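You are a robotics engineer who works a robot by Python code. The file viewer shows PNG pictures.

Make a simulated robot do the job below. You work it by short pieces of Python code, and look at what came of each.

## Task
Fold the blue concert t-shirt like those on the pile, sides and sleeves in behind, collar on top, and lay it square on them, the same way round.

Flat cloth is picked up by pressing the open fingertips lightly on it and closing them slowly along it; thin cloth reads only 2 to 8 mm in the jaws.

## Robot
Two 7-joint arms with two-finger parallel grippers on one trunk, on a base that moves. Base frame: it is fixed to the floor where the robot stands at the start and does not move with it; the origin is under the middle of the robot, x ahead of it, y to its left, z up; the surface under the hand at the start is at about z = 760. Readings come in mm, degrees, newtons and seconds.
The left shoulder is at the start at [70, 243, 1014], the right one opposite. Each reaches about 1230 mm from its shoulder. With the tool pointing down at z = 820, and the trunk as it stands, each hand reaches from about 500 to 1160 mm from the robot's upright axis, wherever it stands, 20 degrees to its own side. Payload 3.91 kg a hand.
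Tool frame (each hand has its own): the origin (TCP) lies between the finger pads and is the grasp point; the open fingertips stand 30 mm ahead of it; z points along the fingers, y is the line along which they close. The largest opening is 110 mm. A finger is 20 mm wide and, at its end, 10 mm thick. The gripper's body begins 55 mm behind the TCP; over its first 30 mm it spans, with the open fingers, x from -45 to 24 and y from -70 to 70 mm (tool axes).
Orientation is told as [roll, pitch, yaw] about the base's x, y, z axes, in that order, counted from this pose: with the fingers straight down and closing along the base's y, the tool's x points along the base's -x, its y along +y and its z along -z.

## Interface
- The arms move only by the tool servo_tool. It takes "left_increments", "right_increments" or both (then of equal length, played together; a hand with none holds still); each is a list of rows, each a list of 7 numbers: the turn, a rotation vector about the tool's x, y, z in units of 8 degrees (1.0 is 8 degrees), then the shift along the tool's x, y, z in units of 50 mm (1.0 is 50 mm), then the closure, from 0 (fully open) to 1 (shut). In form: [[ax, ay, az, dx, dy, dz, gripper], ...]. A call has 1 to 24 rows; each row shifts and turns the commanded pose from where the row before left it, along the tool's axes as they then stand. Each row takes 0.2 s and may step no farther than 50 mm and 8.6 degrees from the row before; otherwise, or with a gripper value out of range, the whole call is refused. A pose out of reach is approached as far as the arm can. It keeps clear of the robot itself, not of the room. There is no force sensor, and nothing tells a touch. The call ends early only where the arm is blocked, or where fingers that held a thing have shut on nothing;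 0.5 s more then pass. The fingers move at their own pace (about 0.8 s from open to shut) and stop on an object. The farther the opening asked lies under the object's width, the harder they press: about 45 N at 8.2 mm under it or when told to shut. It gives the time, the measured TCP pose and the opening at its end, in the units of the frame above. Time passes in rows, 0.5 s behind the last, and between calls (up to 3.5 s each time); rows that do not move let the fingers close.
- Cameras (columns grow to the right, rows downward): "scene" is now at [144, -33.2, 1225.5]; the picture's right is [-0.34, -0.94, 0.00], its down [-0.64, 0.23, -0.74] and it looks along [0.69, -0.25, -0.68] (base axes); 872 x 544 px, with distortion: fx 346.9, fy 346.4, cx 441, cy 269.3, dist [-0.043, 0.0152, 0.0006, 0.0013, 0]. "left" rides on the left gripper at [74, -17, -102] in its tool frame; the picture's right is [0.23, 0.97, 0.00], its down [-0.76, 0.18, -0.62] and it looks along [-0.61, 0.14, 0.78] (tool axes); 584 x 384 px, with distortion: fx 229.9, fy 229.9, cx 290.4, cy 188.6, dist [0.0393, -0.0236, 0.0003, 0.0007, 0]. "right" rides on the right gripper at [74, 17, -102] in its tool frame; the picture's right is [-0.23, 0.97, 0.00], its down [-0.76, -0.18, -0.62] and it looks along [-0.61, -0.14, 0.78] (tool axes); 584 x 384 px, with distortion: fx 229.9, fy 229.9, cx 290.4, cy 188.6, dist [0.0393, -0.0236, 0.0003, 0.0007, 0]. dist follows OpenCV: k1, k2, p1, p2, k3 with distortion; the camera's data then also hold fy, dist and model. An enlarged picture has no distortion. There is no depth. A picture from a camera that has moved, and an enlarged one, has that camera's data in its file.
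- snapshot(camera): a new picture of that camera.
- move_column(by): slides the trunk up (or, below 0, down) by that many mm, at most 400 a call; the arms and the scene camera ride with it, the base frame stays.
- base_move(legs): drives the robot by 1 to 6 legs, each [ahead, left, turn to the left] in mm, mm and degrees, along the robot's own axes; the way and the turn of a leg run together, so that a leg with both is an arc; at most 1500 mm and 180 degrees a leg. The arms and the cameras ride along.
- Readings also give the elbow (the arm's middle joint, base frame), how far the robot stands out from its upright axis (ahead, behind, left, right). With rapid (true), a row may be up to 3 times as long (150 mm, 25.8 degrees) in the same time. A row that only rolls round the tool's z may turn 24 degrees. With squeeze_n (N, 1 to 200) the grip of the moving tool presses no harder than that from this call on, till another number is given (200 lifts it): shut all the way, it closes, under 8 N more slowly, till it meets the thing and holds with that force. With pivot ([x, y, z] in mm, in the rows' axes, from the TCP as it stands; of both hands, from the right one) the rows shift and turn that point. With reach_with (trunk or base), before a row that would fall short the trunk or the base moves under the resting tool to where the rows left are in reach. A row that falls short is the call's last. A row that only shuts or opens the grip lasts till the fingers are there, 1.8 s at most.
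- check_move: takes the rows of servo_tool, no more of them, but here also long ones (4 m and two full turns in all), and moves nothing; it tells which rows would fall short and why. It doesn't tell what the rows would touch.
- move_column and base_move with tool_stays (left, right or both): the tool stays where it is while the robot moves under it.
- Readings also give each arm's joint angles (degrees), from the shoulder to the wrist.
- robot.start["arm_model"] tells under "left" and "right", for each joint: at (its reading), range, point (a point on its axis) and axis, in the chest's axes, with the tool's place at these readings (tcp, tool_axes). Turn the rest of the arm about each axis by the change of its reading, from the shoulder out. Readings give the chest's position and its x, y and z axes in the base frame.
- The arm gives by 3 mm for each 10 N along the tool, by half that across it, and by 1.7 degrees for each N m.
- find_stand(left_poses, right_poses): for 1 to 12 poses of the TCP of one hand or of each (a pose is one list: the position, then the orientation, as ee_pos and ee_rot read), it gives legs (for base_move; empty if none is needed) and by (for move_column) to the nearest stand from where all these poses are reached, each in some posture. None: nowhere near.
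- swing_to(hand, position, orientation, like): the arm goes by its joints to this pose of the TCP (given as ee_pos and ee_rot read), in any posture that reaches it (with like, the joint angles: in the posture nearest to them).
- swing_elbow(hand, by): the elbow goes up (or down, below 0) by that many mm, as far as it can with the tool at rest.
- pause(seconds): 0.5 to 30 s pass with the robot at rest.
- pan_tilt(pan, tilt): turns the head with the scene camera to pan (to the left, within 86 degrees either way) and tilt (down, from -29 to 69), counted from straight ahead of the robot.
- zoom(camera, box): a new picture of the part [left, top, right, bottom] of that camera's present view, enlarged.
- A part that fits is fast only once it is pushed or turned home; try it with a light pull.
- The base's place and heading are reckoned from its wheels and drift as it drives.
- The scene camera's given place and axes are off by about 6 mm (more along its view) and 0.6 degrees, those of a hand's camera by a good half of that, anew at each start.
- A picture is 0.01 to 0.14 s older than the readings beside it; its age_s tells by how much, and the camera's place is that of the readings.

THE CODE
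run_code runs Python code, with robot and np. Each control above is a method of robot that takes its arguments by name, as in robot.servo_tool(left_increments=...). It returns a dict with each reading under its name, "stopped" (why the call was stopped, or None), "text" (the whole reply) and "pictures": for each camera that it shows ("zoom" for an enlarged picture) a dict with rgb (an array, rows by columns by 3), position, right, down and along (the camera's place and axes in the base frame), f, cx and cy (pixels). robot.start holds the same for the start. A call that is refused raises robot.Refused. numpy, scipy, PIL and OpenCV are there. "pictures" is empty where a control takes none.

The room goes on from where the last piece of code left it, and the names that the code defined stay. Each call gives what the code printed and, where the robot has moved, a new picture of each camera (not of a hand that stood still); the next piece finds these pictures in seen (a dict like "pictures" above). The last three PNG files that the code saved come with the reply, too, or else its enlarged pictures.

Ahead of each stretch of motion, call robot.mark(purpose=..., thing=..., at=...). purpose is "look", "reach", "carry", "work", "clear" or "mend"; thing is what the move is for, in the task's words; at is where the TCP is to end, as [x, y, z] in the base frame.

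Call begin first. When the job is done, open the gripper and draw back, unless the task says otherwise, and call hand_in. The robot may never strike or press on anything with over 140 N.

Request:
begin()

```text
The code runs in /workdir/runs/start0.
clock: 0.0
left_ee_pos: [876.0, 101.4, 999.1]
left_ee_rot: [0.1, 0.0, 0.0]
left_opening: 110.0
left_joint angles: [102.0, 30.0, -88.6, 83.2, 99.2, -98.2, 53.9]
left_elbow: [546.0, 481.0, 1117.0]
right_ee_pos: [692.8, -555.5, 1065.0]
right_ee_rot: [0.1, 0.1, 0.0]
right_opening: 110.0
right_joint angles: [-19.6, 121.7, 23.2, 99.5, 119.2, -85.4, 20.3]
right_elbow: [202.0, -695.0, 1283.0]
trunk travel left (down, up): [-459.0, 481.0]
robot x, y, heading: [0.3, 1.2, 0.0]
stands out: [940.0, 270.0, 560.0, 790.0]
chest position: [9.4, -2.6, 1013.7]
chest axes: [[1.0, 0.0002, -0.0093], [-0.0002, 1.0, 0.0026], [0.0093, -0.0026, 1.0]]
head pan, tilt: [-20.0, 42.1]
at 0 s; pictures: scene, right, left
```

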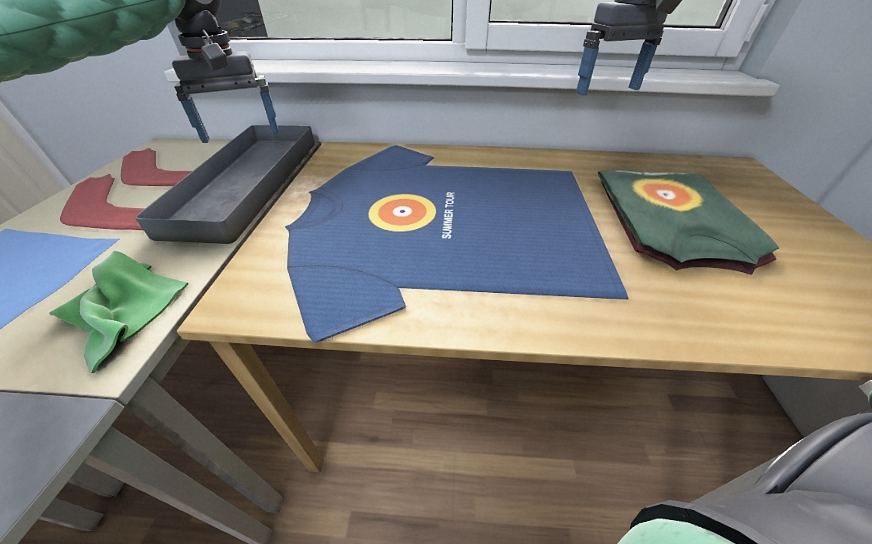

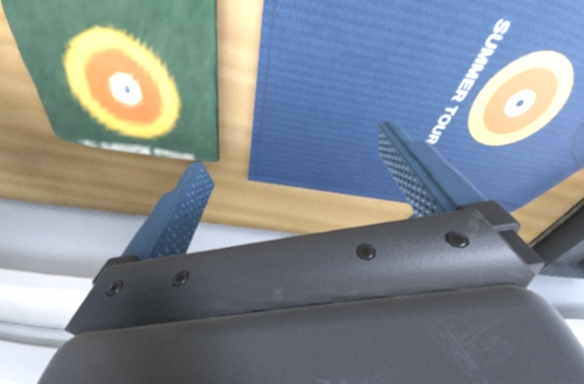

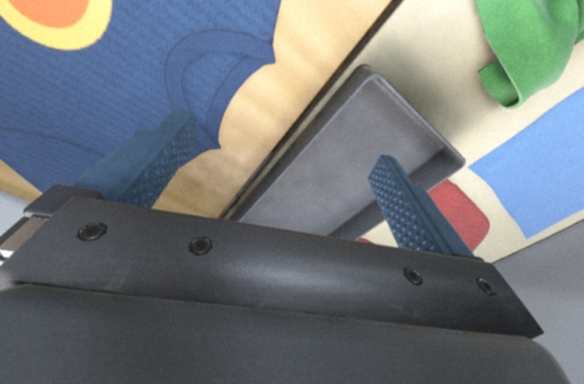

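```python
import numpy as np, cv2
from PIL import Image
S=robot.start
print(S.keys())
for k,v in S['pictures'].items():
    print(k,{a:(b if a!='rgb' else b.shape) for a,b in v.items()})
print(S['arm_model'])
z1=robot.zoom(camera='scene',box=[580,140,810,290])
z2=robot.zoom(camera='scene',box=[260,130,640,360])
print({a:(b if a!='rgb' else b.shape) for a,b in z1['pictures']['zoom'].items()})
```

```text
dict_keys(['stopped', 'text', 'clock', 'left_ee_pos', 'left_ee_rot', 'left_opening', 'left_joint angles', 'left_elbow', 'right_ee_pos', 'right_ee_rot', 'right_opening', 'right_joint angles', 'right_elbow', 'trunk travel left (down, up)', 'robot x, y, heading', 'stands out', 'chest position', 'chest axes', 'head pan, tilt', 'pictures', 'arm_model'])
scene {'position': array([ 144. ,  -33.2, 1225.5]), 'right': array([-3.419e-01, -9.397e-01,  8.000e-04]), 'down': array([-0.637 ,  0.2312, -0.7354]), 'along': array([ 0.6909, -0.2519, -0.6777]), 'f': 346.9, 'cx': 441.0, 'cy': 269.3, 'fy': 346.4, 'dist': array([-0.043 ,  0.0152,  0.0006,  0.0013,  0.    ]), 'model': 'radial', 'age_s': 0.038, 'rgb': (544, 872, 3)}
right {'position': array([ 618.5, -537.7, 1166.3]), 'right': array([ 0.2258,  0.9741, -0.0013]), 'down': array([ 0.7621, -0.1759,  0.6232]), 'along': array([ 0.6069, -0.1417, -0.7821]), 'f': 229.9, 'cx': 290.4, 'cy': 188.6, 'fy': 229.9, 'dist': array([ 0.0393, -0.0236,  0.0003,  0.0007,  0.    ]), 'model': 'radial', 'age_s': 0.031, 'rgb': (384, 584, 3)}
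left {'position': array([ 801.7,   83.6, 1100.7]), 'right': array([-0.2284,  0.9736, -0.002 ]), 'down': array([0.7598, 0.1796, 0.6248]), 'along': array([ 0.6087,  0.1412, -0.7807]), 'f': 229.9, 'cx': 290.4, 'cy': 188.6, 'fy': 229.9, 'dist': array([ 0.0393, -0.0236,  0.0003,  0.0007,  0.    ]), 'model': 'radial', 'age_s': 0.033, 'rgb': (384, 584, 3)}
{'left': {'at': [102.05, 30.05, -88.57, 83.2, 99.17, -98.2, 53.89], 'range': [[-66.0, 170.0], [-23.0, 147.0], [-147.0, 147.0], [2.0, 144.0], [-164.0, 164.0], [-115.0, 115.0], [-172.0, 172.0]], 'point': [[60.6, 158.5, 0.9], [60.6, 245.1, 0.7], [197.6, 326.4, 31.1], [535.4, 484.0, 107.0], [657.0, 378.6, 138.3], [853.8, 107.1, 191.6], [854.8, 106.9, 136.6]], 'axis': [[0.0, -1.0, 0.0026], [-0.2178, 0.0025, 0.976], [-0.8448, -0.5012, -0.1872], [0.2299, -0.0241, -0.9729], [-0.5797, 0.7996, -0.1568], [-0.8084, -0.5885, -0.0127], [-0.0187, 0.0041, 0.9998]], 'slides': [False, False, False, False, False, False, False], 'tcp': [857.4, 106.4, 1.6], 'tool_axes': [[-0.9998, 0.0009, -0.0187], [0.001, 1.0, -0.004], [0.0187, -0.0041, -0.9998]]}, 'right': {'at': [-19.62, 121.74, 23.19, 99.48, 119.23, -85.37, 20.26], 'range': [[-66.0, 170.0], [-23.0, 147.0], [-147.0, 147.0], [2.0, 144.0], [-164.0, 164.0], [-115.0, 115.0], [-172.0, 172.0]], 'point': [[60.6, -153.3, 1.7], [60.6, -239.9, 1.9], [88.5, -377.7, 82.9], [189.9, -691.5, 272.5], [351.8, -666.3, 280.2], [669.7, -549.5, 257.4], [670.6, -549.7, 202.4]], 'axis': [[0.0, -1.0, 0.0026], [-0.945, 0.0009, 0.327], [0.172, -0.8492, 0.4993], [-0.1165, 0.4857, 0.8663], [0.9365, 0.3441, -0.067], [0.3455, -0.9384, 0.009], [0.0161, -0.0037, -0.9999]], 'slides': [False, False, False, False, False, False, False], 'tcp': [672.7, -550.2, 67.5], 'tool_axes': [[-0.9999, 0.0007, -0.0161], [0.0007, 1.0, -0.0037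], [0.0161, -0.0037, -0.9999]]}}
{'position': array([ 144. ,  -33.2, 1225.5]), 'right': array([-3.419e-01, -9.397e-01,  8.000e-04]), 'down': array([-0.637 ,  0.2312, -0.7354]), 'along': array([ 0.6909, -0.2519, -0.6777]), 'f': 1223.9, 'cx': -479.1, 'cy': 470.8, 'age_s': 0.038, 'rgb': (545, 872, 3)}
at 0 s; pictures: 002_zoom.png, 003_zoom.png
```

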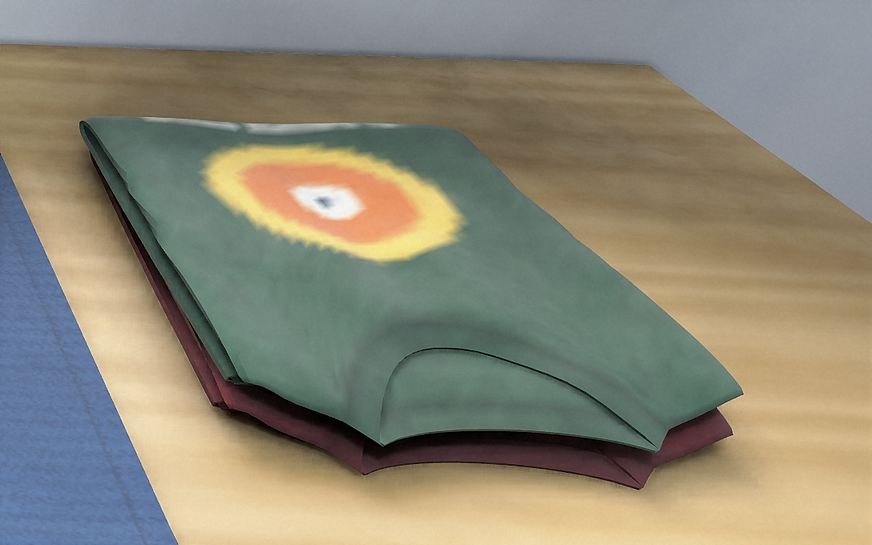

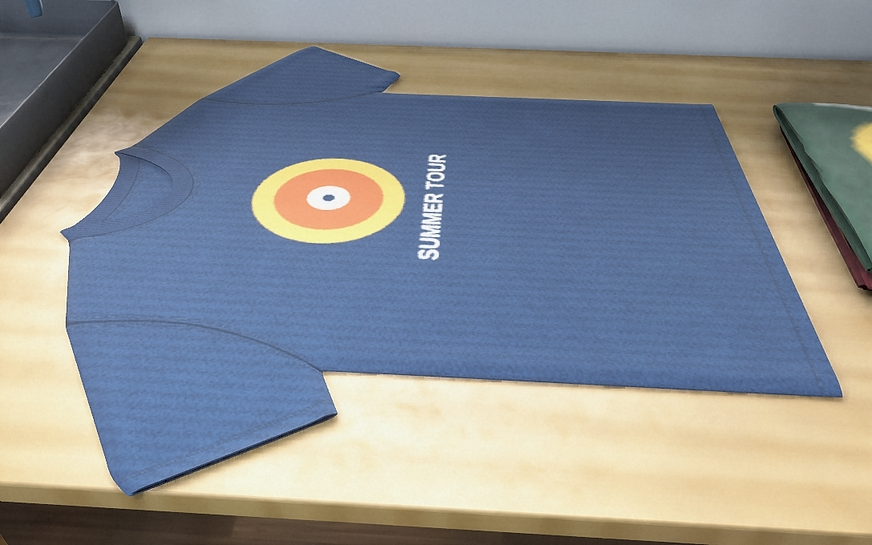

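```python
def proj(c,P):
    P=np.asarray(P,float)
    d=P-c['position']
    x=d@c['right']/(d@c['along']); y=d@c['down']/(d@c['along'])
    if 'dist' in c and c['dist'] is not None:
        k1,k2,p1,p2,k3=c['dist']; r2=x*x+y*y; f=1+k1*r2+k2*r2*r2+k3*r2**3
        x,y=x*f+2*p1*x*y+p2*(r2+2*x*x), y*f+p1*(r2+2*y*y)+2*p2*x*y
    return np.stack([c['cx']+c['f']*x, c['cy']+c.get('fy',c['f'])*y],-1)
def ray(c,u,v):
    K=np.array([[c['f'],0,c['cx']],[0,c.get('fy',c['f']),c['cy']],[0,0,1]])
    D=np.array(c['dist'],float) if 'dist' in c else np.zeros(5)
    x,y=cv2.undistortPoints(np.array([[[u,v]]],float),K,D)[0,0]
    d=c['along']+x*c['right']+y*c['down']
    return d/np.linalg.norm(d)
def bp(c,u,v,z=760):
    d=ray(c,u,v); t=(z-c['position'][2])/d[2]
    return c['position']+t*d
def ortho(c,x0=400,x1=1300,y0=-1000,y1=300,z=760,s=1.0,grid=True,name=None):
    # image: up = +x, left = +y
    xs=np.arange(x1,x0,-1/s); ys=np.arange(y1,y0,-1/s)
    X,Y=np.meshgrid(xs,ys,indexing='ij')
    P=np.stack([X,Y,np.full_like(X,z)],-1)
    uv=proj(c,P).astype(np.float32)
    d=P-c['position']; al=d@c['along']; bad=al<0.45*np.linalg.norm(d,axis=-1)
    uv[bad]=-10
    im=cv2.remap(np.ascontiguousarray(c['rgb']),uv[...,0],uv[...,1],cv2.INTER_CUBIC)
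    if grid:
        ov=im.copy()
        for x in range(int(np.ceil(x0/100))*100,int(x1)+1,100):
            r=int(round((x1-x)*s)); cv2.line(ov,(0,r),(im.shape[1],r),(255,255,255),1)
        for y in range(int(np.ceil(y0/100))*100,int(y1)+1,100):
            q=int(round((y1-y)*s)); cv2.line(ov,(q,0),(q,im.shape[0]),(255,255,255),1)
        im=cv2.addWeighted(ov,0.35,im,0.65,0)
        for x in range(int(np.ceil(x0/100))*100,int(x1)+1,100):
            cv2.putText(im,str(x),(2,int((x1-x)*s)-2),0,0.45,(255,0,0),1)
        for y in range(int(np.ceil(y0/100))*100,int(y1)+1,100):
            cv2.putText(im,str(y),(int((y1-y)*s)+2,12),0,0.45,(255,0,0),1)
    if name: Image.fromarray(im).save(name)
    return im
P0=S['pictures']
ortho(P0['scene'],x0=250,x1=1350,y0=-1200,y1=400,s=0.9,name='o_scene.png')
ortho(P0['right'],x0=250,x1=1350,y0=-1200,y1=400,s=0.9,name='o_right.png')
ortho(P0['left'],x0=250,x1=1350,y0=-1200,y1=400,s=0.9,name='o_left.png');
```

```text
at 0 s; pictures: o_scene.png, o_right.png, o_left.png
```

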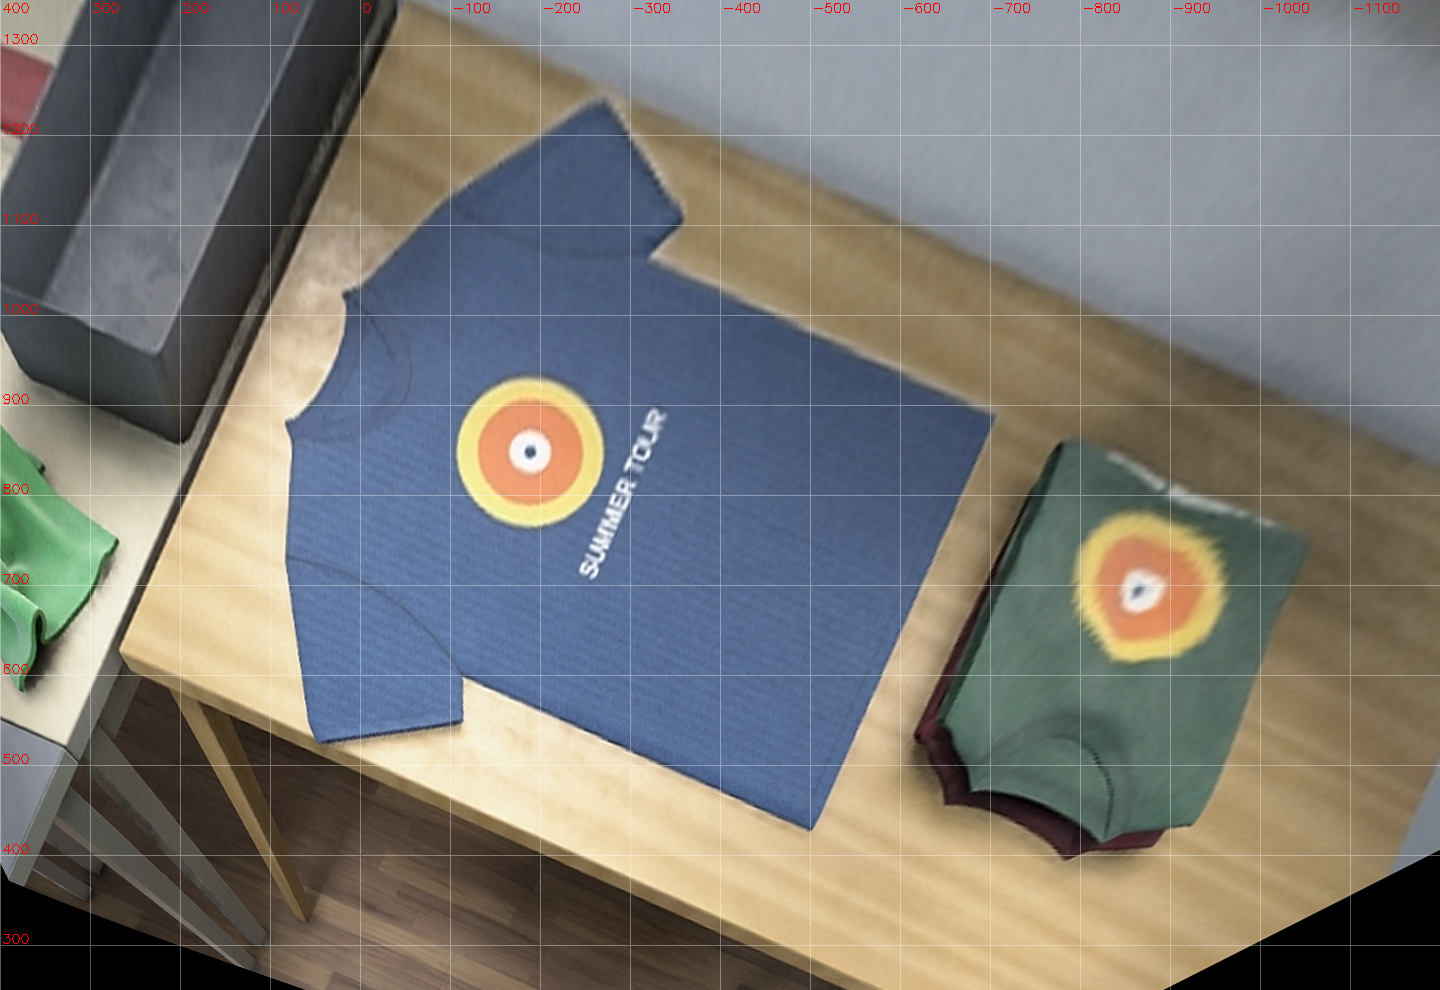

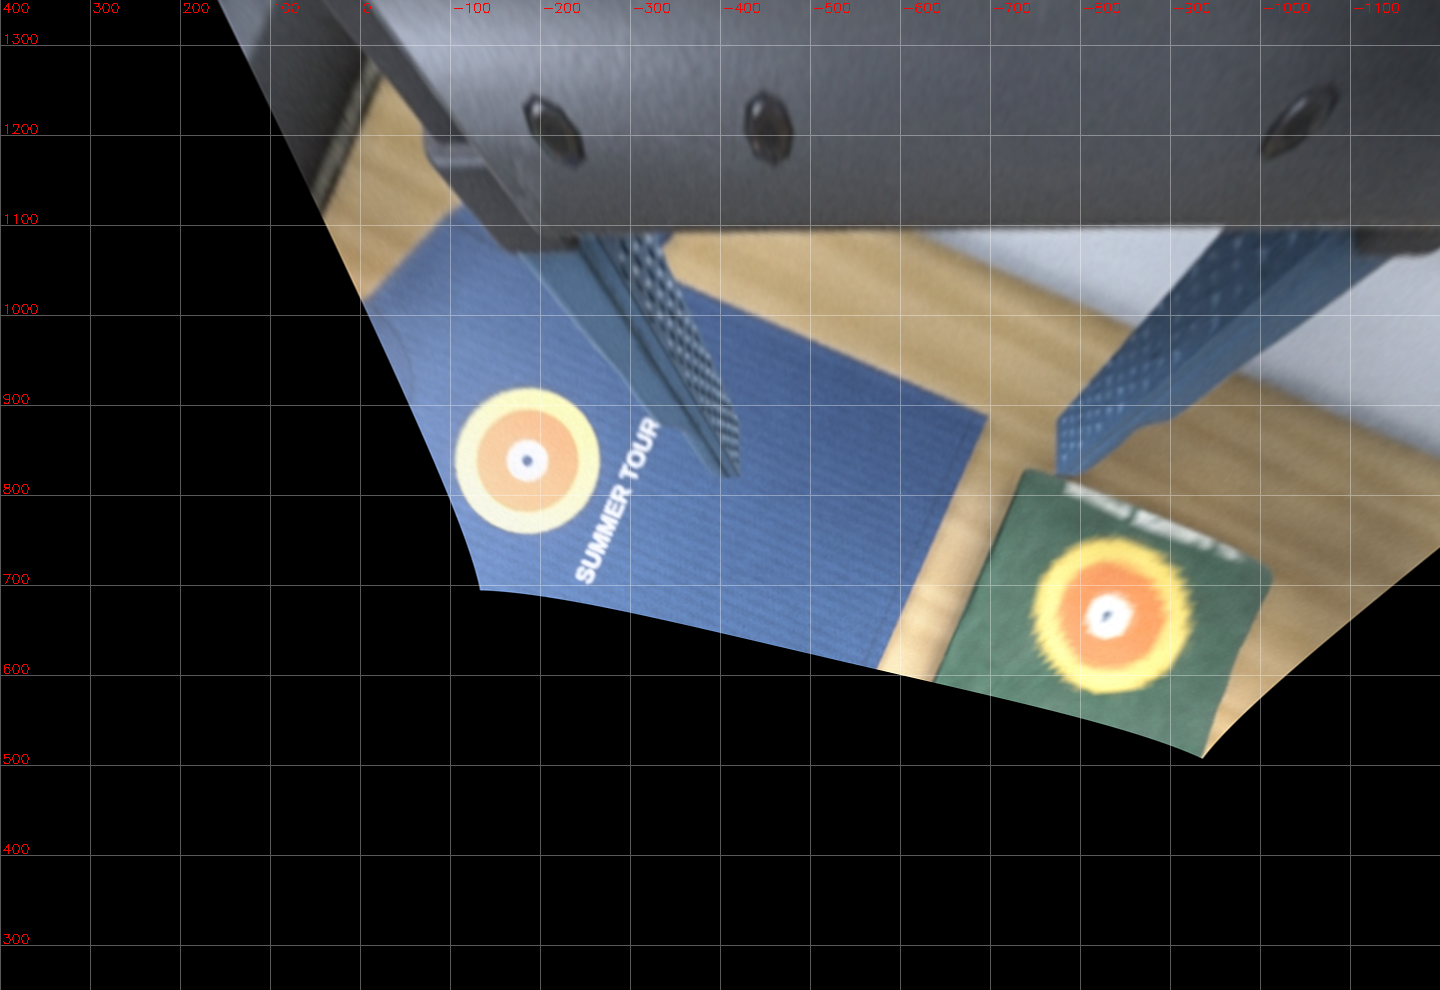

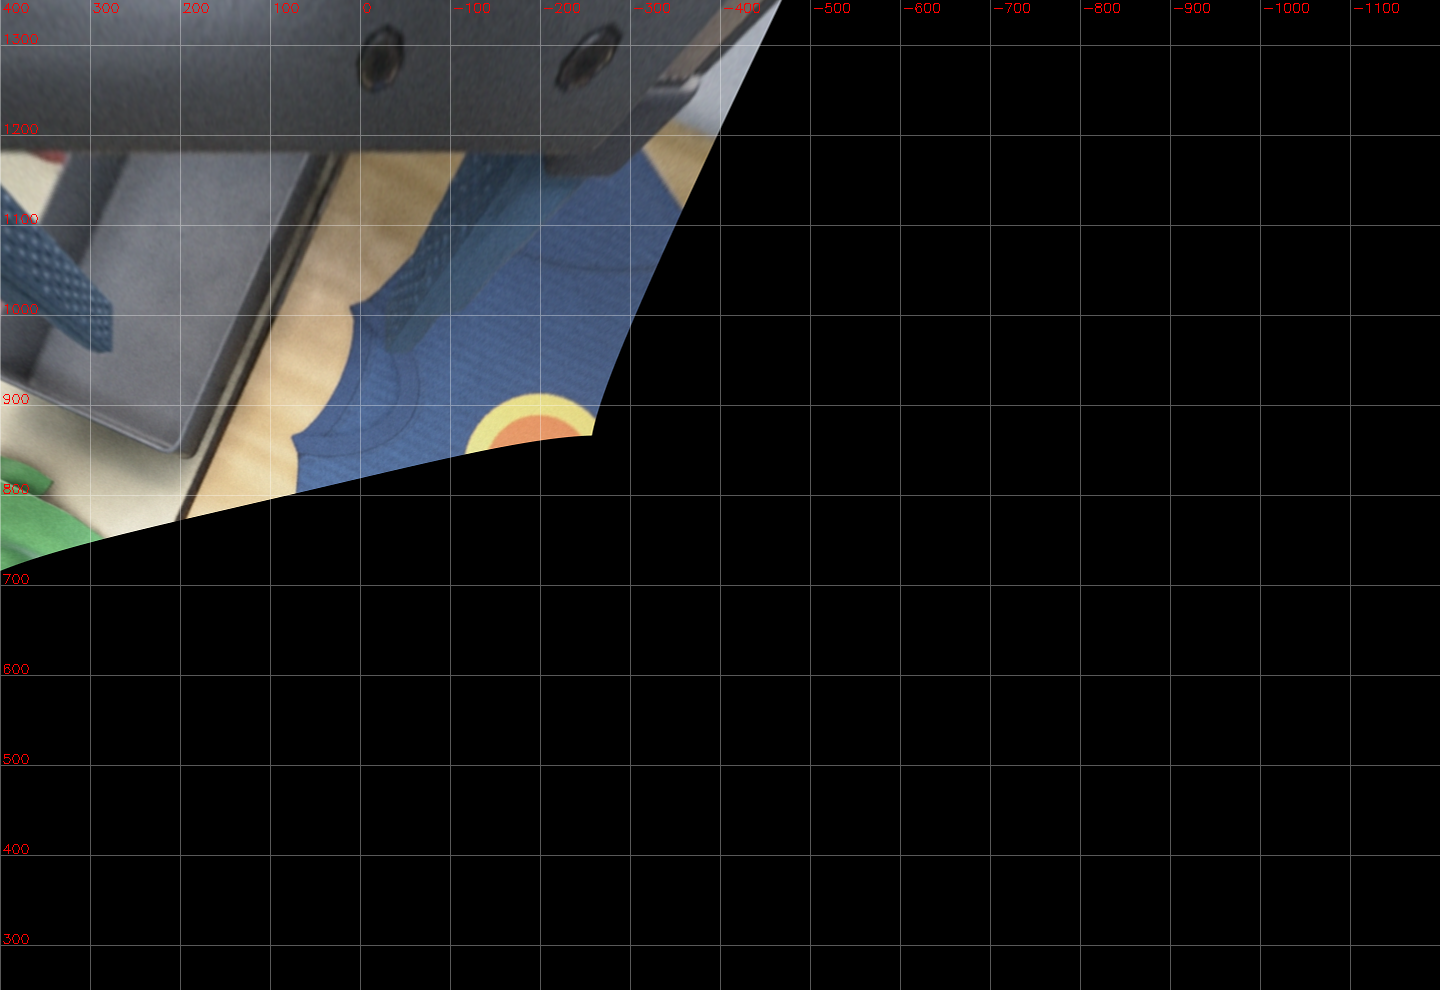

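```python
def tri(obs):
    A=np.zeros((3,3)); b=np.zeros(3)
    for c,u,v in obs:
        d=ray(c,u,v); M=np.eye(3)-np.outer(d,d); A+=M; b+=M@c['position']
    p=np.linalg.solve(A,b)
    res=[np.linalg.norm(np.cross(p-c['position'],ray(c,u,v))) for c,u,v in obs]
    return p.round(1),np.round(res,1)
sc,rc,lc=P0['scene'],P0['right'],P0['left']
print('logo',tri([(sc,402.3,211.3),(rc,520,103)]))
print('far hem',tri([(sc,571.5,171.3),(rc,248.5,180)]))
print('pile logo',tri([(sc,667,193.5),(rc,126,88.5)]))
print('pile far left',tri([(sc,599,172),(rc,218,161)]))
print('pile far right',tri([(sc,700,175),(rc,57,138)]))
print('collar near',tri([(sc,286.5,227.5),(lc,275,63)]))
print('collar far',tri([(sc,309.5,191.5),(lc,220,149)]))
za=robot.zoom(camera='scene',box=[280,170,400,245])
zb=robot.zoom(camera='scene',box=[290,270,430,357])
zc=robot.zoom(camera='scene',box=[540,240,660,315])
```

```text
logo (array([ 837.3, -187.6,  764.8]), array([1., 1.]))
far hem (array([ 882.2, -696.3,  764.6]), array([5., 5.]))
pile logo (array([ 659.1, -811.7,  790.2]), array([4.2, 4.2]))
pile far left (array([ 810.9, -727.4,  790.3]), array([3.8, 3.8]))
pile far right (array([ 706.6, -985.3,  788.1]), array([1.5, 1.5]))
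collar near (array([865.2,  77.9, 765.6]), array([0.6, 0.6]))
collar far (array([1005.2,   15.2,  770.3]), array([1.1, 1.1]))
at 0 s; pictures: 004_zoom.png, 005_zoom.png, 006_zoom.png
```

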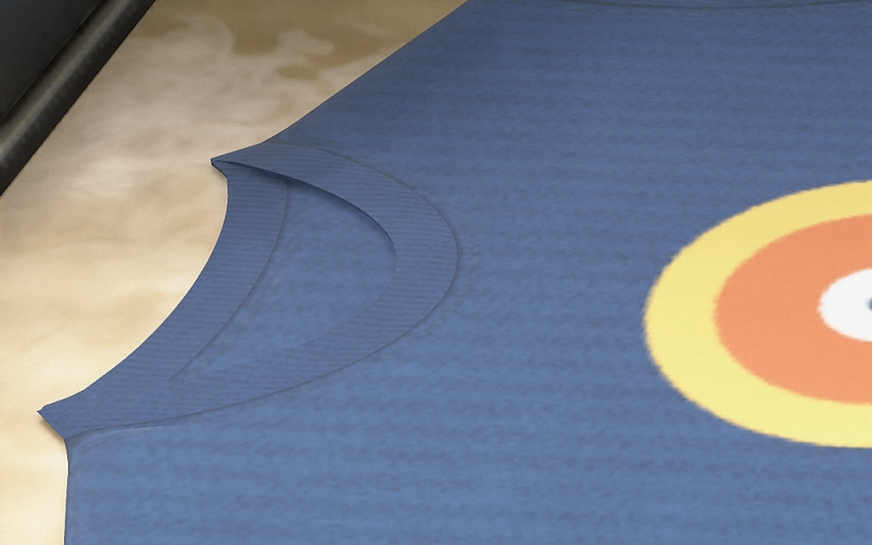

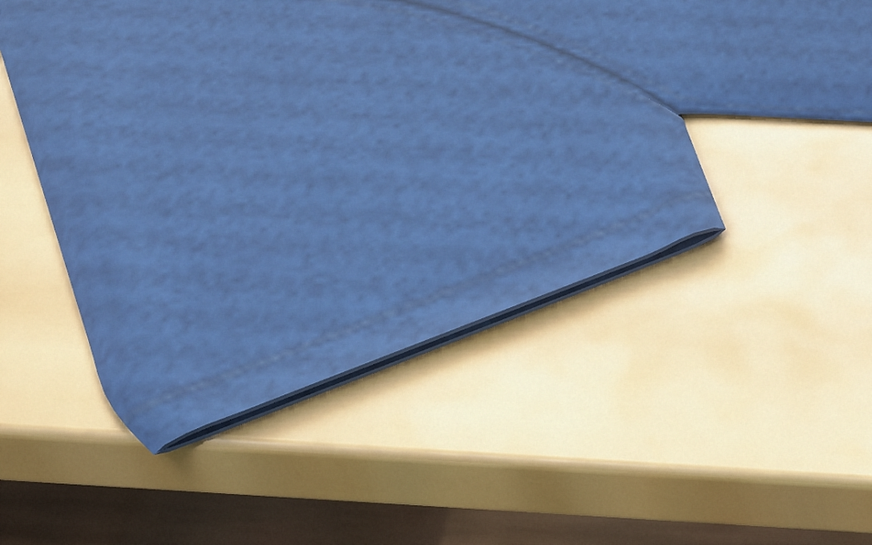

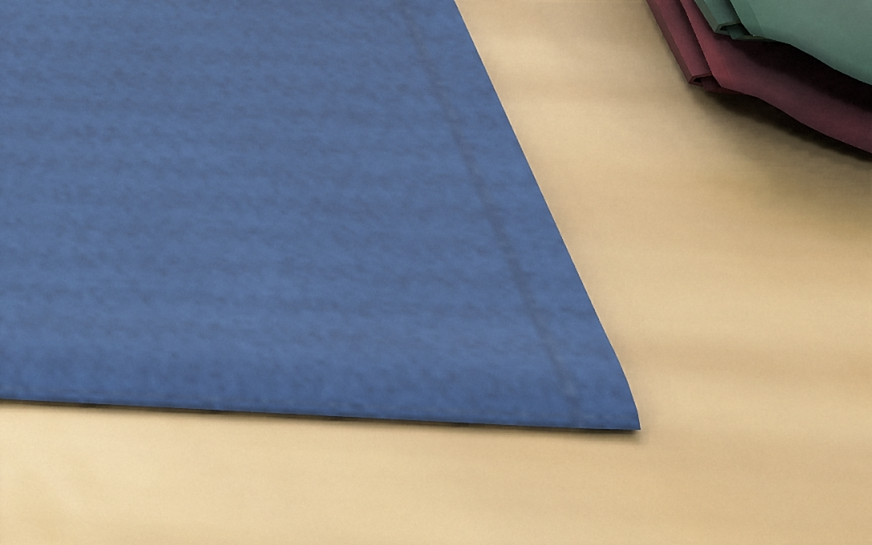

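```python
TH=np.radians(-23.8)
U=np.array([np.cos(TH),np.sin(TH),0]); V=np.array([-np.sin(TH),np.cos(TH),0]); Z=np.array([0,0,1.])
def T(p): p=np.asarray(p,float); return np.array([p@U,p@V,p[2]])
def B(u,v,z): return u*U+v*V+z*Z
def orthoT(c,u0=400,u1=1300,v0=-750,v1=550,z=765,s=1.0,grid=True,name=None):
    us=np.arange(u1,u0,-1/s); vs=np.arange(v1,v0,-1/s)
    A,Bv=np.meshgrid(us,vs,indexing='ij')
    P=A[...,None]*U+Bv[...,None]*V+z*Z
    uv=proj(c,P).astype(np.float32)
    d=P-c['position']; al=d@c['along']; bad=al<0.45*np.linalg.norm(d,axis=-1)
    if 'dist' not in c: bad=al<0
    uv[bad]=-10
    im=cv2.remap(np.ascontiguousarray(c['rgb']),uv[...,0],uv[...,1],cv2.INTER_CUBIC)
    if grid:
        ov=im.copy(); st=50 if s>=1.5 else 100
        for x in range(int(np.ceil(u0/st))*st,int(u1)+1,st):
            r=int(round((u1-x)*s)); cv2.line(ov,(0,r),(im.shape[1],r),(255,255,255),1)
        for y in range(int(np.ceil(v0/st))*st,int(v1)+1,st):
            q=int(round((v1-y)*s)); cv2.line(ov,(q,0),(q,im.shape[0]),(255,255,255),1)
        im=cv2.addWeighted(ov,0.35,im,0.65,0)
        for x in range(int(np.ceil(u0/st))*st,int(u1)+1,st):
            cv2.putText(im,str(x),(2,int((u1-x)*s)-2),0,0.45,(255,0,0),1)
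        for y in range(int(np.ceil(v0/st))*st,int(v1)+1,st):
            cv2.putText(im,str(y),(int((v1-y)*s)+2,12),0,0.45,(255,0,0),1)
    if name: Image.fromarray(im).save(name)
    return im
orthoT(sc,name='t1.png')
orthoT(rc,name='t2.png')
orthoT(z1['pictures']['zoom'],u0=600,u1=1100,v0=-750,v1=-250,z=789,s=1.6,name='t3.png')
for n,p in dict(logo=[837.3,-187.6,765],hemfar=[882,-696,765],plogo=[659,-812,790],pfl=[811,-727,790],pfr=[707,-985,788],cn=[865,78,765],cf=[1005,15,770]).items(): print(n,T(p).round(0))
```

```text
logo [842. 166. 765.]
hemfar [1088. -281.  765.]
plogo [ 931. -477.  790.]
pfl [1035. -338.  790.]
pfr [1044. -616.  788.]
cn [760. 420. 765.]
cf [913. 419. 770.]
at 0 s; pictures: t1.png, t2.png, t3.png
```

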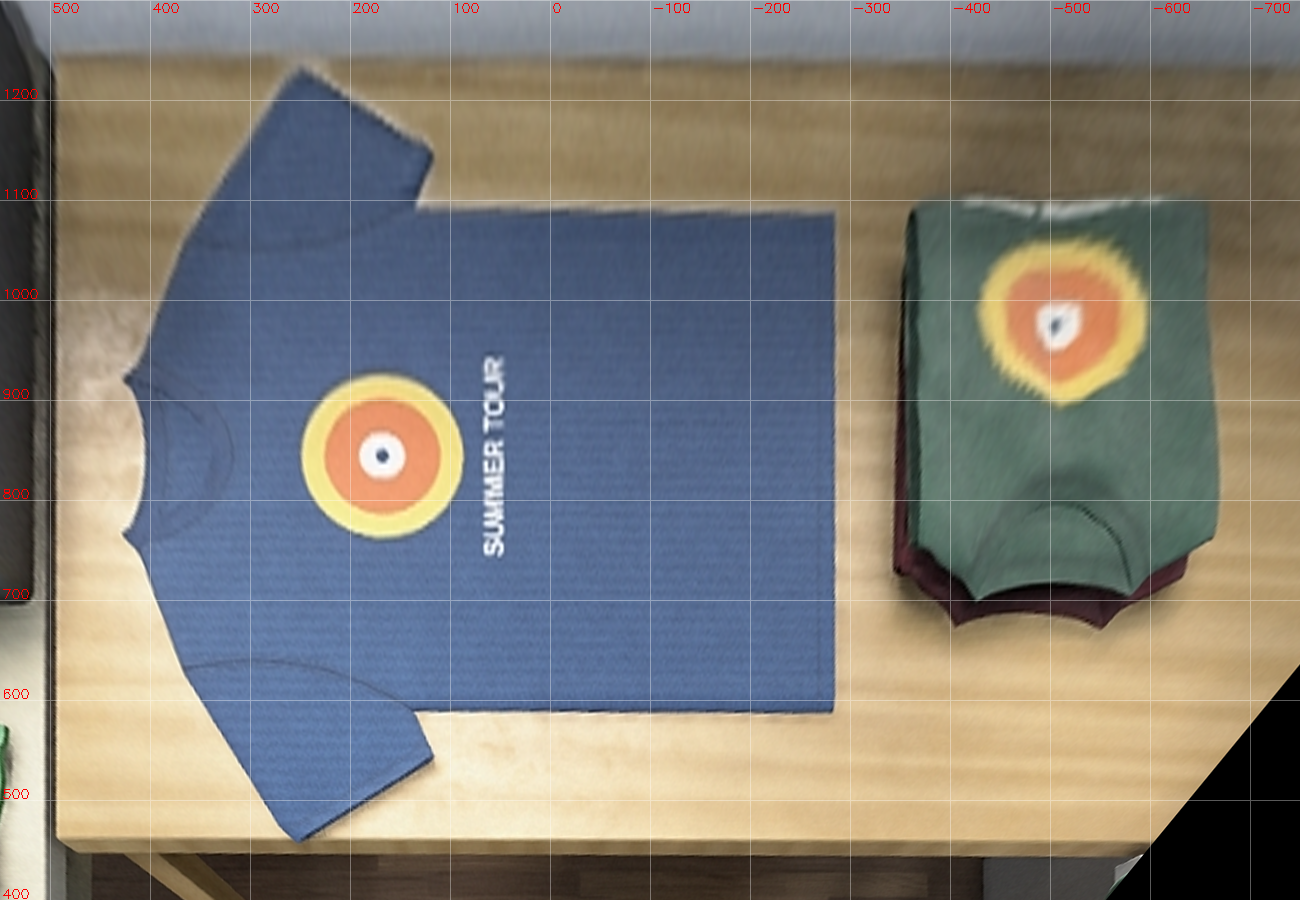

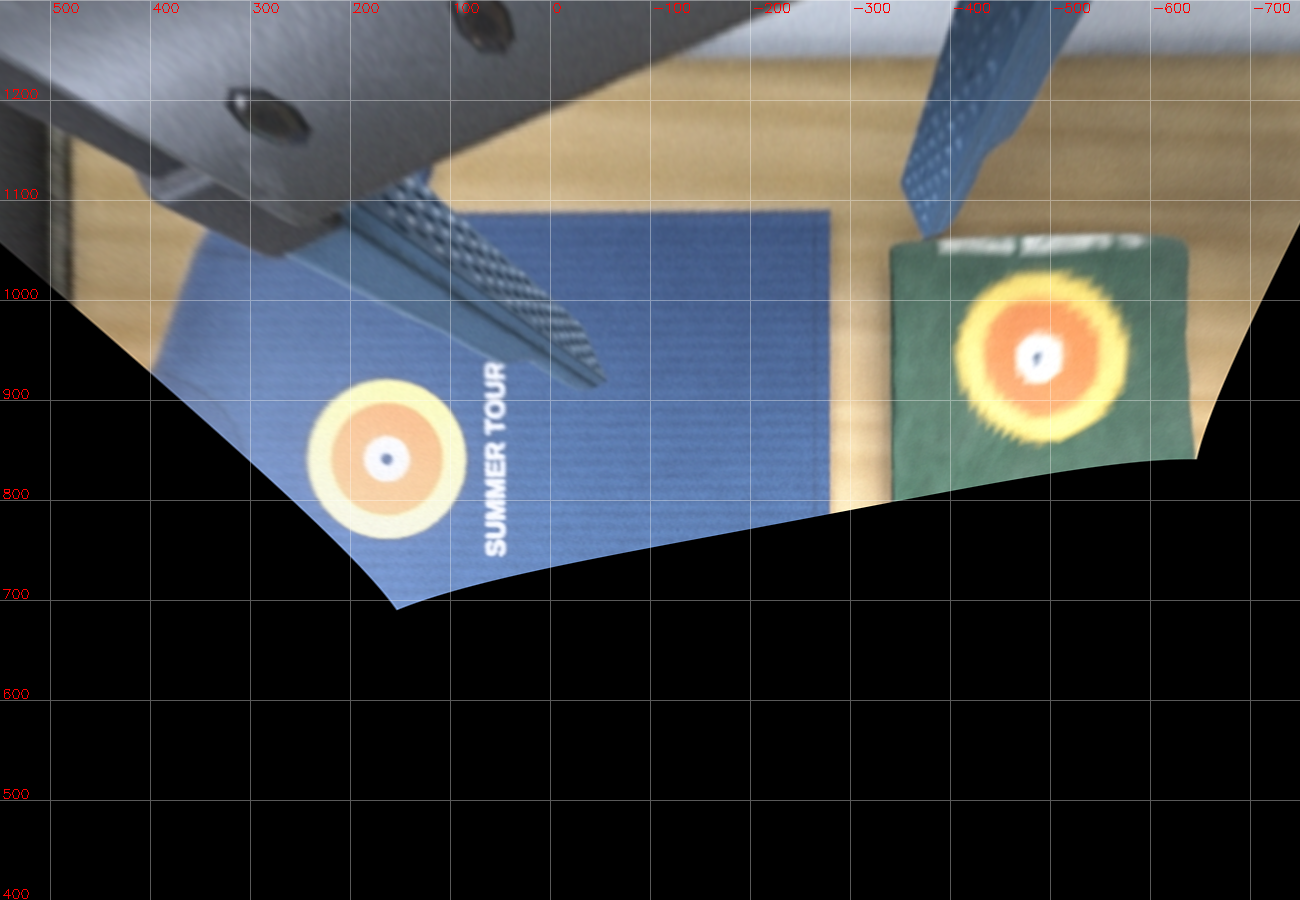

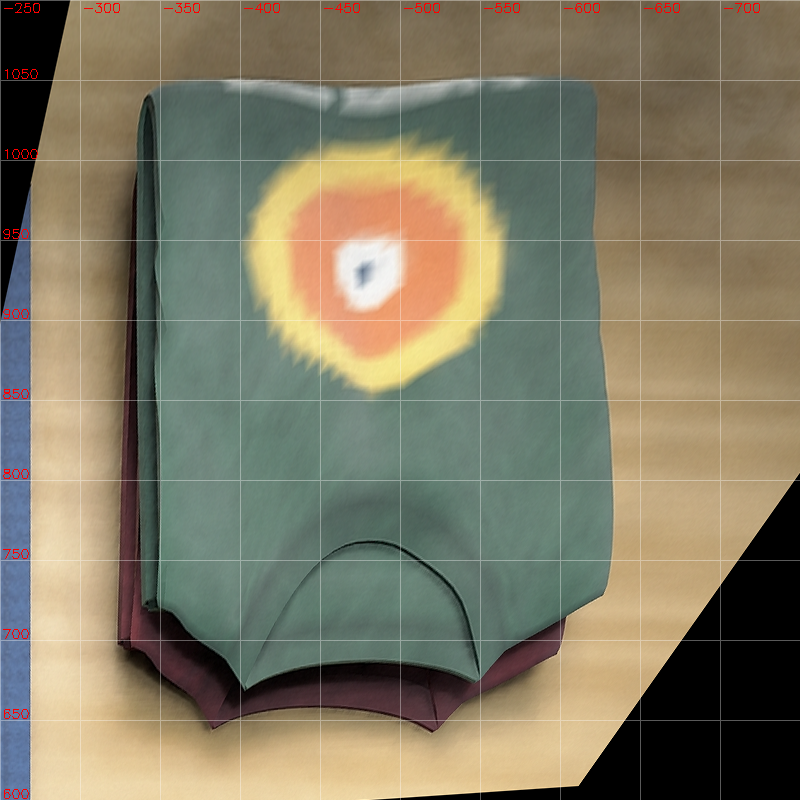

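```python
from scipy.spatial.transform import Rotation as Rot
from scipy.optimize import least_squares
AM=S['arm_model']
R0=np.diag([-1.,1,-1])
def Rrpy(rpy): return Rot.from_euler('xyz',rpy,degrees=True).as_matrix()@R0
def rpy_of(R): return Rot.from_matrix(R@R0.T).as_euler('xyz',degrees=True)
def fk(h,q):
    m=AM[h]; R=np.eye(3); t=np.zeros(3); pts=[]
    for i in range(7):
        a=np.array(m['axis'][i]); a=a/np.linalg.norm(a); p=np.array(m['point'][i])
        pts.append(R@p+t)
        Ri=Rot.from_rotvec(a*np.radians(q[i]-m['at'][i])).as_matrix()
        t=t+R@(p-Ri@p); R=R@Ri
    return R@np.array(m['tcp'])+t, R@np.array(m['tool_axes']).T, np.array(pts)
def ik(h,p,R,q0,w=0.02):
    rg=np.array(AM[h]['range']); q0=np.clip(q0,rg[:,0]+1,rg[:,1]-1)
    def f(q):
        pp,RR,_=fk(h,q)
        return np.r_[pp-p,300*Rot.from_matrix(RR@R.T).as_rotvec(),w*(q-q0)]
    r=least_squares(f,q0,bounds=(rg[:,0]+0.5,rg[:,1]-0.5),max_nfev=60)
    return r.x,np.linalg.norm(r.fun[:6])
def RT(yaw,tilt=0):
    # table-frame tool orientation; tilt>0: gripper body leans to +u (fingers point to the robot)
    return Rot.from_euler('y',tilt,degrees=True).as_matrix()@Rot.from_euler('z',yaw,degrees=True).as_matrix()@R0
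def test(h,poses,stand,col,q=None):
    q=np.array(AM[h]['at']) if q is None else q
    for n,p,R in poses:
        pc=np.array(p,float)-np.array([stand[0]+15,stand[1],1010+col])
        q,e=ik(h,pc,R,q)
        pts=fk(h,q)[2]+np.array([stand[0]+15,stand[1],1010+col])
        print(h,n,'err %.0f'%e,q.round(0),'elbow',pts[3].round(0))
Lp=[('farpinch',(980,365,790),RT(-90)),('fartop',(760,365,1060),RT(-90)),('farlay',(975,365,800),RT(-90,35)),
    ('nearpinch',(700,365,790),RT(-90)),('neartop',(900,365,1060),RT(-90)),('nearlay',(705,365,800),RT(-90,-35)),
    ('mid',(960,51,790),RT(0)),('midtop',(960,0,1220),RT(30)),('pile0',(680,-355,1220),RT(90)),('pile1',(1040,-355,840),RT(90,30))]
Rp=[('farpinch',(980,-260,790),RT(90)),('fartop',(760,-260,1060),RT(90)),('farlay',(975,-260,800),RT(90,35)),
    ('nearpinch',(700,-260,790),RT(90)),('neartop',(900,-260,1060),RT(90)),('nearlay',(705,-260,800),RT(90,-35)),
    ('mid',(720,51,790),RT(0)),('midtop',(720,0,1220),RT(30)),('pile0',(680,-605,1220),RT(90)),('pile1',(1040,-605,840),RT(90,30))]
for stand,col in [((0,0),150),((90,-100),150)]:
    print(stand,col); test('left',Lp,stand,col); test('right',Rp,stand,col)
```

```text
(0, 0) 150
left farpinch err 0 [ 82.  37. -97.  62.  90. -77. -65.] elbow [ 525.  541. 1093.]
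left fartop err 0 [ 98.  59. -91. 104.  95. -95. -45.] elbow [ 382.  690. 1204.]
left farlay err 0 [  79.   17.  -95.   21.   97. -113.  -85.] elbow [ 594.  366. 1060.]
left nearpinch err 0 [ 72.  62. -88. 110.  77. -80. -42.] elbow [ 347.  707. 1075.]
left neartop err 0 [ 90.  47. -81.  81.  89. -99. -55.] elbow [ 473.  614. 1170.]
left nearlay err 0 [ 65.  69. -86. 122.  40. -60. -24.] elbow [ 281.  738. 1067.]
left mid err 0 [ 68.  17. -71.  64.  66. -92.  43.] elbow [572. 368. 981.]
left midtop err 0 [  93.    9.  -63.   57.   77. -114.   75.] elbow [ 613.  300. 1210.]
left pile0 err 0 [110.  -8. -87.  72. 109. -96. 171.] elbow [ 572.  129. 1344.]
left pile1 err 158 [ 82. -22. -90.  13. 102. -92. 127.] elbow [ 556.    4. 1094.]
right farpinch err 128 [-65. 146.  34.  87. 118. -43. -56.] elbow [ 508. -521. 1331.]
right fartop err 0 [-43. 145.  33. 105. 124. -61. -48.] elbow [ 407. -535. 1474.]
right farlay err 199 [-65. 146.  35.  82. 136. -68. -66.] elbow [ 508. -520. 1331.]
right nearpinch err 0 [-62. 146.  28. 111. 102. -41. -31.] elbow [ 496. -524. 1353.]
right neartop err 0 [-60. 146.  49.  83. 119. -73. -54.] elbow [ 489. -515. 1380.]
right nearlay err 0 [-65. 138.  31. 123.  34. -47.  19.] elbow [ 463. -589. 1309.]
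right mid err 181 [-65. 146.  48. 118.  96. -43.  76.] elbow [ 508. -515. 1337.]
right midtop err 45 [-65. 146.  85. 104. 112. -89.  41.] elbow [ 504. -507. 1359.]
right pile0 err 0 [ -63.  105.   84.   97.  100. -109.  -67.] elbow [ 233. -753. 1240.]
right pile1 err 178 [-65. 146.  17.  60. 142. -71. -93.] elbow [ 505. -529. 1324.]
(90, -100) 150
left farpinch err 0 [ 82.  51. -99.  77.  89. -75. -64.] elbow [ 530.  543. 1108.]
left fartop err 0 [ 98.  73. -90. 113.  95. -97. -50.] elbow [ 355.  652. 1188.]
left farlay err 0 [  80.   38.  -96.   52.  100. -109.  -75.] elbow [ 606.  450. 1080.]
left nearpinch err 0 [ 75.  77. -95. 117.  78. -75. -48.] elbow [ 321.  662. 1116.]
left neartop err 0 [ 93.  61. -86.  93.  92. -98. -58.] elbow [ 462.  598. 1182.]
left nearlay err 0 [ 72.  85. -99. 128.  39. -50. -27.] elbow [ 247.  680. 1128.]
left mid err 0 [ 74.  34. -86.  85.  78. -84.  51.] elbow [ 620.  414. 1039.]
left midtop err 0 [  99.   27.  -77.   80.   95. -108.   84.] elbow [ 654.  362. 1249.]
left pile0 err 0 [ 131.    2. -106.   95.  131.  -76.  171.] elbow [ 580.  125. 1509.]
left pile1 err 51 [  81.  -22.  -92.    9.  103. -103.  123.] elbow [ 645.  -96. 1086.]
right farpinch err 118 [-65. 146.  39.  98. 109. -44. -41.] elbow [ 598. -619. 1333.]
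right fartop err 0 [-44. 146.  42. 117. 119. -61. -31.] elbow [ 502. -623. 1478.]
right farlay err 180 [-65. 146.  39.  92. 135. -66. -57.] elbow [ 598. -619. 1333.]
right nearpinch err 12 [-65. 146.  37. 123.  88. -46. -10.] elbow [ 598. -620. 1332.]
right neartop err 0 [-59. 146.  54.  97. 115. -72. -39.] elbow [ 574. -613. 1391.]
right nearlay err 18 [-65. 146.  32. 134.  32. -56.  34.] elbow [ 597. -622. 1330.]
right mid err 238 [-65. 146.  52. 126.  92. -41.  86.] elbow [ 598. -614. 1339.]
right midtop err 103 [-65. 146.  89. 115. 114. -82.  52.] elbow [ 593. -607. 1362.]
right pile0 err 0 [ -64.  101.   89.  114.  106. -111.  -52.] elbow [ 293. -863. 1225.]
right pile1 err 108 [-65. 146.  22.  68. 140. -75. -85.] elbow [ 596. -626. 1326.]
at 0 s; pictures: none, as the robot has not moved
```

```python
rng=np.random.default_rng(0)
rg=np.array(AM['right']['range'])
stand=(60,-60);col=120
off=np.array([stand[0]+15,stand[1],1010+col])
for k in range(24):
    q0=rng.uniform(rg[:,0],rg[:,1])
    q,e=ik('right',np.array([980,-260,860.])-off,RT(90),q0,w=0.005)
    if e<2: print(q.round(0),(fk('right',q)[2][3]+off).round(0))
print()
for stand,col in [((60,-60),120),((100,-170),120)]:
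    print(stand); test('left',Lp,stand,col); test('right',Rp,stand,col,q=np.array([80,40,-90,70,90,-80,-30.]))
```

```text
[ 115.   20. -146.   79.  -50.   54.  123.] [ 615. -465. 1324.]
[  55.   22.  -37.   79. -133.  114.  122.] [ 571. -482.  866.]
[  55.   22.  -38.   79.   48. -114.  -58.] [ 572. -485.  868.]
[  69.   32.  -65.   79.   70. -100.  -49.] [ 586. -560.  978.]
[  55.   22.  -37.   79.   47. -114.  -58.] [ 571. -483.  866.]
[ 111.   24. -139.   79.  -58.   58.  127.] [ 614. -497. 1295.]
[ 105.   29. -126.   79.  110.  -66.  -49.] [ 610. -538. 1241.]

(60, -60)
left farpinch err 0 [ 84.  47. -97.  74.  89. -78. -63.] elbow [ 529.  555. 1085.]
left fartop err 0 [100.  68. -90. 110.  97. -98. -48.] elbow [ 371.  671. 1174.]
left farlay err 0 [  81.   33.  -96.   48.  101. -112.  -75.] elbow [ 602.  452. 1060.]
left nearpinch err 0 [ 77.  72. -93. 117.  80. -79. -44.] elbow [ 332.  688. 1084.]
left neartop err 0 [  95.   55.  -85.   89.   93. -100.  -56.] elbow [ 472.  609. 1163.]
left nearlay err 0 [ 73.  80. -94. 128.  42. -56. -26.] elbow [ 260.  711. 1089.]
left mid err 0 [ 74.  29. -82.  79.  77. -88.  50.] elbow [ 613.  411. 1007.]
left midtop err 0 [  99.   21.  -73.   71.   92. -112.   82.] elbow [ 646.  342. 1224.]
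left pile0 err 0 [ 125.   -2. -100.   85.  127.  -84.  171.] elbow [ 577.  134. 1441.]
left pile1 err 86 [  83.  -22.  -90.   11.  103. -100.  126.] elbow [ 618.  -56. 1074.]
right farpinch err 0 [ 81.  34. -93.  77.  85. -81. -46.] elbow [ 599. -573. 1063.]
right fartop err 0 [ 97.  50. -86. 113.  98. -97. -26.] elbow [ 510. -689. 1186.]
right farlay err 0 [  80.   23.  -91.   53.  104. -110.  -58.] elbow [ 641. -476. 1043.]
right nearpinch err 0 [ 72.  52. -87. 120.  75. -86. -22.] elbow [ 478. -706. 1025.]
right neartop err 0 [  90.   40.  -77.   92.   91. -103.  -38.] elbow [ 572. -622. 1141.]
right nearlay err 0 [ 65.  57. -86. 132.  35. -79. -10.] elbow [ 434. -732.  997.]
right mid err 0 [  55.   15.  -67.  104.   59. -108.   77.] elbow [ 580. -409.  841.]
right midtop err 0 [  95.   19.  -65.  102.  101. -114.   56.] elbow [ 653. -448. 1196.]
right pile0 err 0 [ 111.   77.  -84.  106.  103. -114.  -57.] elbow [ 281. -818. 1195.]
right pile1 err 9 [  82.   21.  -93.    8.   88. -111. -104.] elbow [ 650. -457. 1067.]
(100, -170)
left farpinch err 0 [ 84.  55. -98.  75.  90. -77. -70.] elbow [ 511.  499. 1091.]
left fartop err 0 [  99.   78.  -88.  109.   96. -100.  -58.] elbow [ 325.  595. 1157.]
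left farlay err 0 [  81.   42.  -96.   51.   98. -112.  -80.] elbow [ 597.  409. 1065.]
left nearpinch err 0 [ 78.  83. -95. 116.  81. -76. -56.] elbow [ 280.  606. 1105.]
left neartop err 0 [  96.   64.  -87.   90.   93. -100.  -64.] elbow [ 441.  546. 1164.]
left nearlay err 0 [  81.   92. -104.  126.   48.  -46.  -39.] elbow [ 195.  617. 1117.]
left mid err 0 [ 82.  40. -96.  88.  85. -80.  49.] elbow [ 609.  396. 1073.]
left midtop err 0 [ 107.   34.  -87.   82.  103. -105.   80.] elbow [ 623.  345. 1276.]
left pile0 err 0 [ 132.    9. -105.  101.  131.  -78.  171.] elbow [ 579.  129. 1488.]
left pile1 err 14 [  83.  -20. -101.    8.  112. -108.  120.] elbow [ 667. -145. 1067.]
right farpinch err 0 [ 81.  29. -94.  82.  84. -81. -36.] elbow [ 662. -638. 1060.]
right fartop err 0 [ 98.  41. -86. 116. 100. -95. -14.] elbow [ 606. -733. 1196.]
right farlay err 0 [  79.   20.  -91.   60.  107. -108.  -47.] elbow [ 688. -556. 1035.]
right nearpinch err 0 [ 71.  42. -87. 123.  73. -89. -10.] elbow [ 580. -746. 1000.]
right neartop err 0 [  89.   33.  -76.   96.   91. -103.  -27.] elbow [ 648. -676. 1134.]
right nearlay err 0 [ 66.  44. -89. 134.  32. -90.  -0.] elbow [ 557. -759.  970.]
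right mid err 0 [  49.    2.  -64.  100.   50. -114.   79.] elbow [ 600. -398.  795.]
right midtop err 0 [  95.    8.  -65.   98.  100. -114.   64.] elbow [ 712. -453. 1197.]
right pile0 err 0 [ 104.   73.  -74.  117.  109. -114.  -42.] elbow [ 356. -918. 1192.]
right pile1 err 0 [  82.   33.  -91.   46.   96. -112.  -77.] elbow [ 644. -676. 1071.]
at 0 s; pictures: none, as the robot has not moved
```

```python
for px in [(762,377),(800,432),(860,380),(320,470),(270,540),(100,520),(283,508)]:
    print(px,T(bp(sc,*px,z=0)).round(0))
for px in [(178,332),(122,402),(0,392),(872,240),(752,157)]:
    print(px,T(bp(sc,*px,z=760)).round(0))
za=robot.zoom(camera='scene',box=[572,330,872,520])
zb=robot.zoom(camera='scene',box=[572,0,872,190])
```

```text
(762, 377) [  927. -1199.     0.]
(800, 432) [  714. -1200.     0.]
(860, 380) [  940. -1578.     0.]
(320, 470) [489. 443.   0.]
(270, 540) [297. 529.   0.]
(100, 520) [ 306. 1055.    0.]
(283, 508) [377. 522.   0.]
(178, 332) [464. 494. 760.]
(122, 402) [339. 498. 760.]
(0, 392) [342. 688. 760.]
(872, 240) [ 813. -899.  760.]
(752, 157) [1244. -891.  760.]
at 0 s; pictures: 007_zoom.png, 008_zoom.png
```

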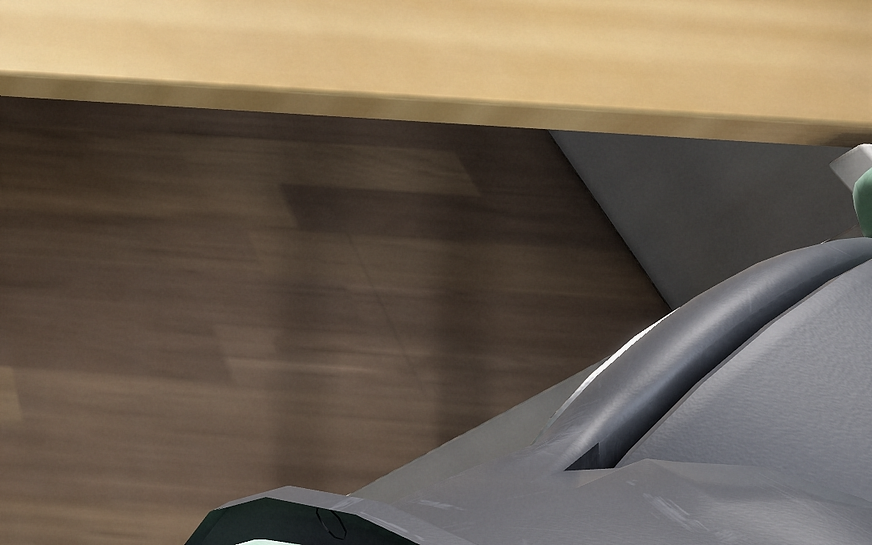

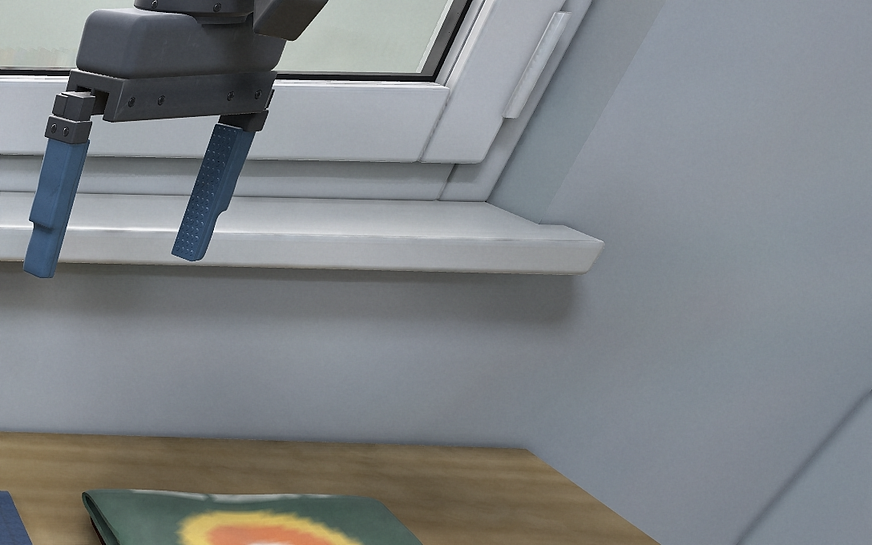

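```python
robot.mark(purpose='reach',thing='blue concert t-shirt',at=[1040,-60,900])
r=robot.base_move(legs=[[60,0,-23.8]])
print(r['text'])
r=robot.move_column(by=150)
r=robot.pan_tilt(pan=-3,tilt=46)
print(r['text'])
last=r
```

```text
clock: 1.7
left_ee_pos: [897.8, -283.5, 999.3]
left_ee_rot: [0.1, 0.0, -24.6]
left_opening: 110.0
left_joint angles: [102.1, 30.2, -88.5, 83.3, 99.2, -98.3, 53.9]
left_elbow: [755.0, 198.0, 1117.0]
right_ee_pos: [458.0, -804.6, 1066.0]
right_ee_rot: [0.1, 0.1, -24.6]
right_opening: 110.0
right_joint angles: [-19.6, 121.8, 23.2, 99.5, 119.3, -85.4, 20.3]
right_elbow: [-47.0, -728.0, 1283.0]
trunk travel left (down, up): [-459.0, 481.0]
robot x, y, heading: [57.2, -12.4, -24.6]
stands out: [940.0, 270.0, 560.0, 790.0]
chest position: [66.5, -18.6, 1013.7]
chest axes: [[0.9093, -0.4161, -0.0092], [0.4161, 0.9093, 0.0018], [0.0076, -0.0055, 1.0]]
head pan, tilt: [-20.0, 42.1]
clock: 5.3
left_ee_pos: [897.6, -285.1, 1149.3]
left_ee_rot: [0.1, 0.0, -24.6]
left_opening: 110.0
left_joint angles: [102.1, 30.2, -88.7, 83.5, 99.2, -98.2, 54.0]
left_elbow: [755.0, 199.0, 1268.0]
right_ee_pos: [458.1, -805.9, 1214.5]
right_ee_rot: [0.1, 0.2, -24.6]
right_opening: 110.0
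right_joint angles: [-19.6, 121.6, 23.2, 99.7, 119.2, -85.4, 20.4]
right_elbow: [-47.0, -729.0, 1433.0]
trunk travel left (down, up): [-609.0, 331.0]
robot x, y, heading: [57.2, -12.4, -24.6]
stands out: [940.0, 270.0, 560.0, 790.0]
chest position: [67.4, -20.2, 1164.6]
chest axes: [[0.9093, -0.4161, -0.0093], [0.4161, 0.9093, 0.0026], [0.0074, -0.0062, 1.0]]
head pan, tilt: [-3.0, 45.9]
at 5 s; pictures: scene, right, left
```

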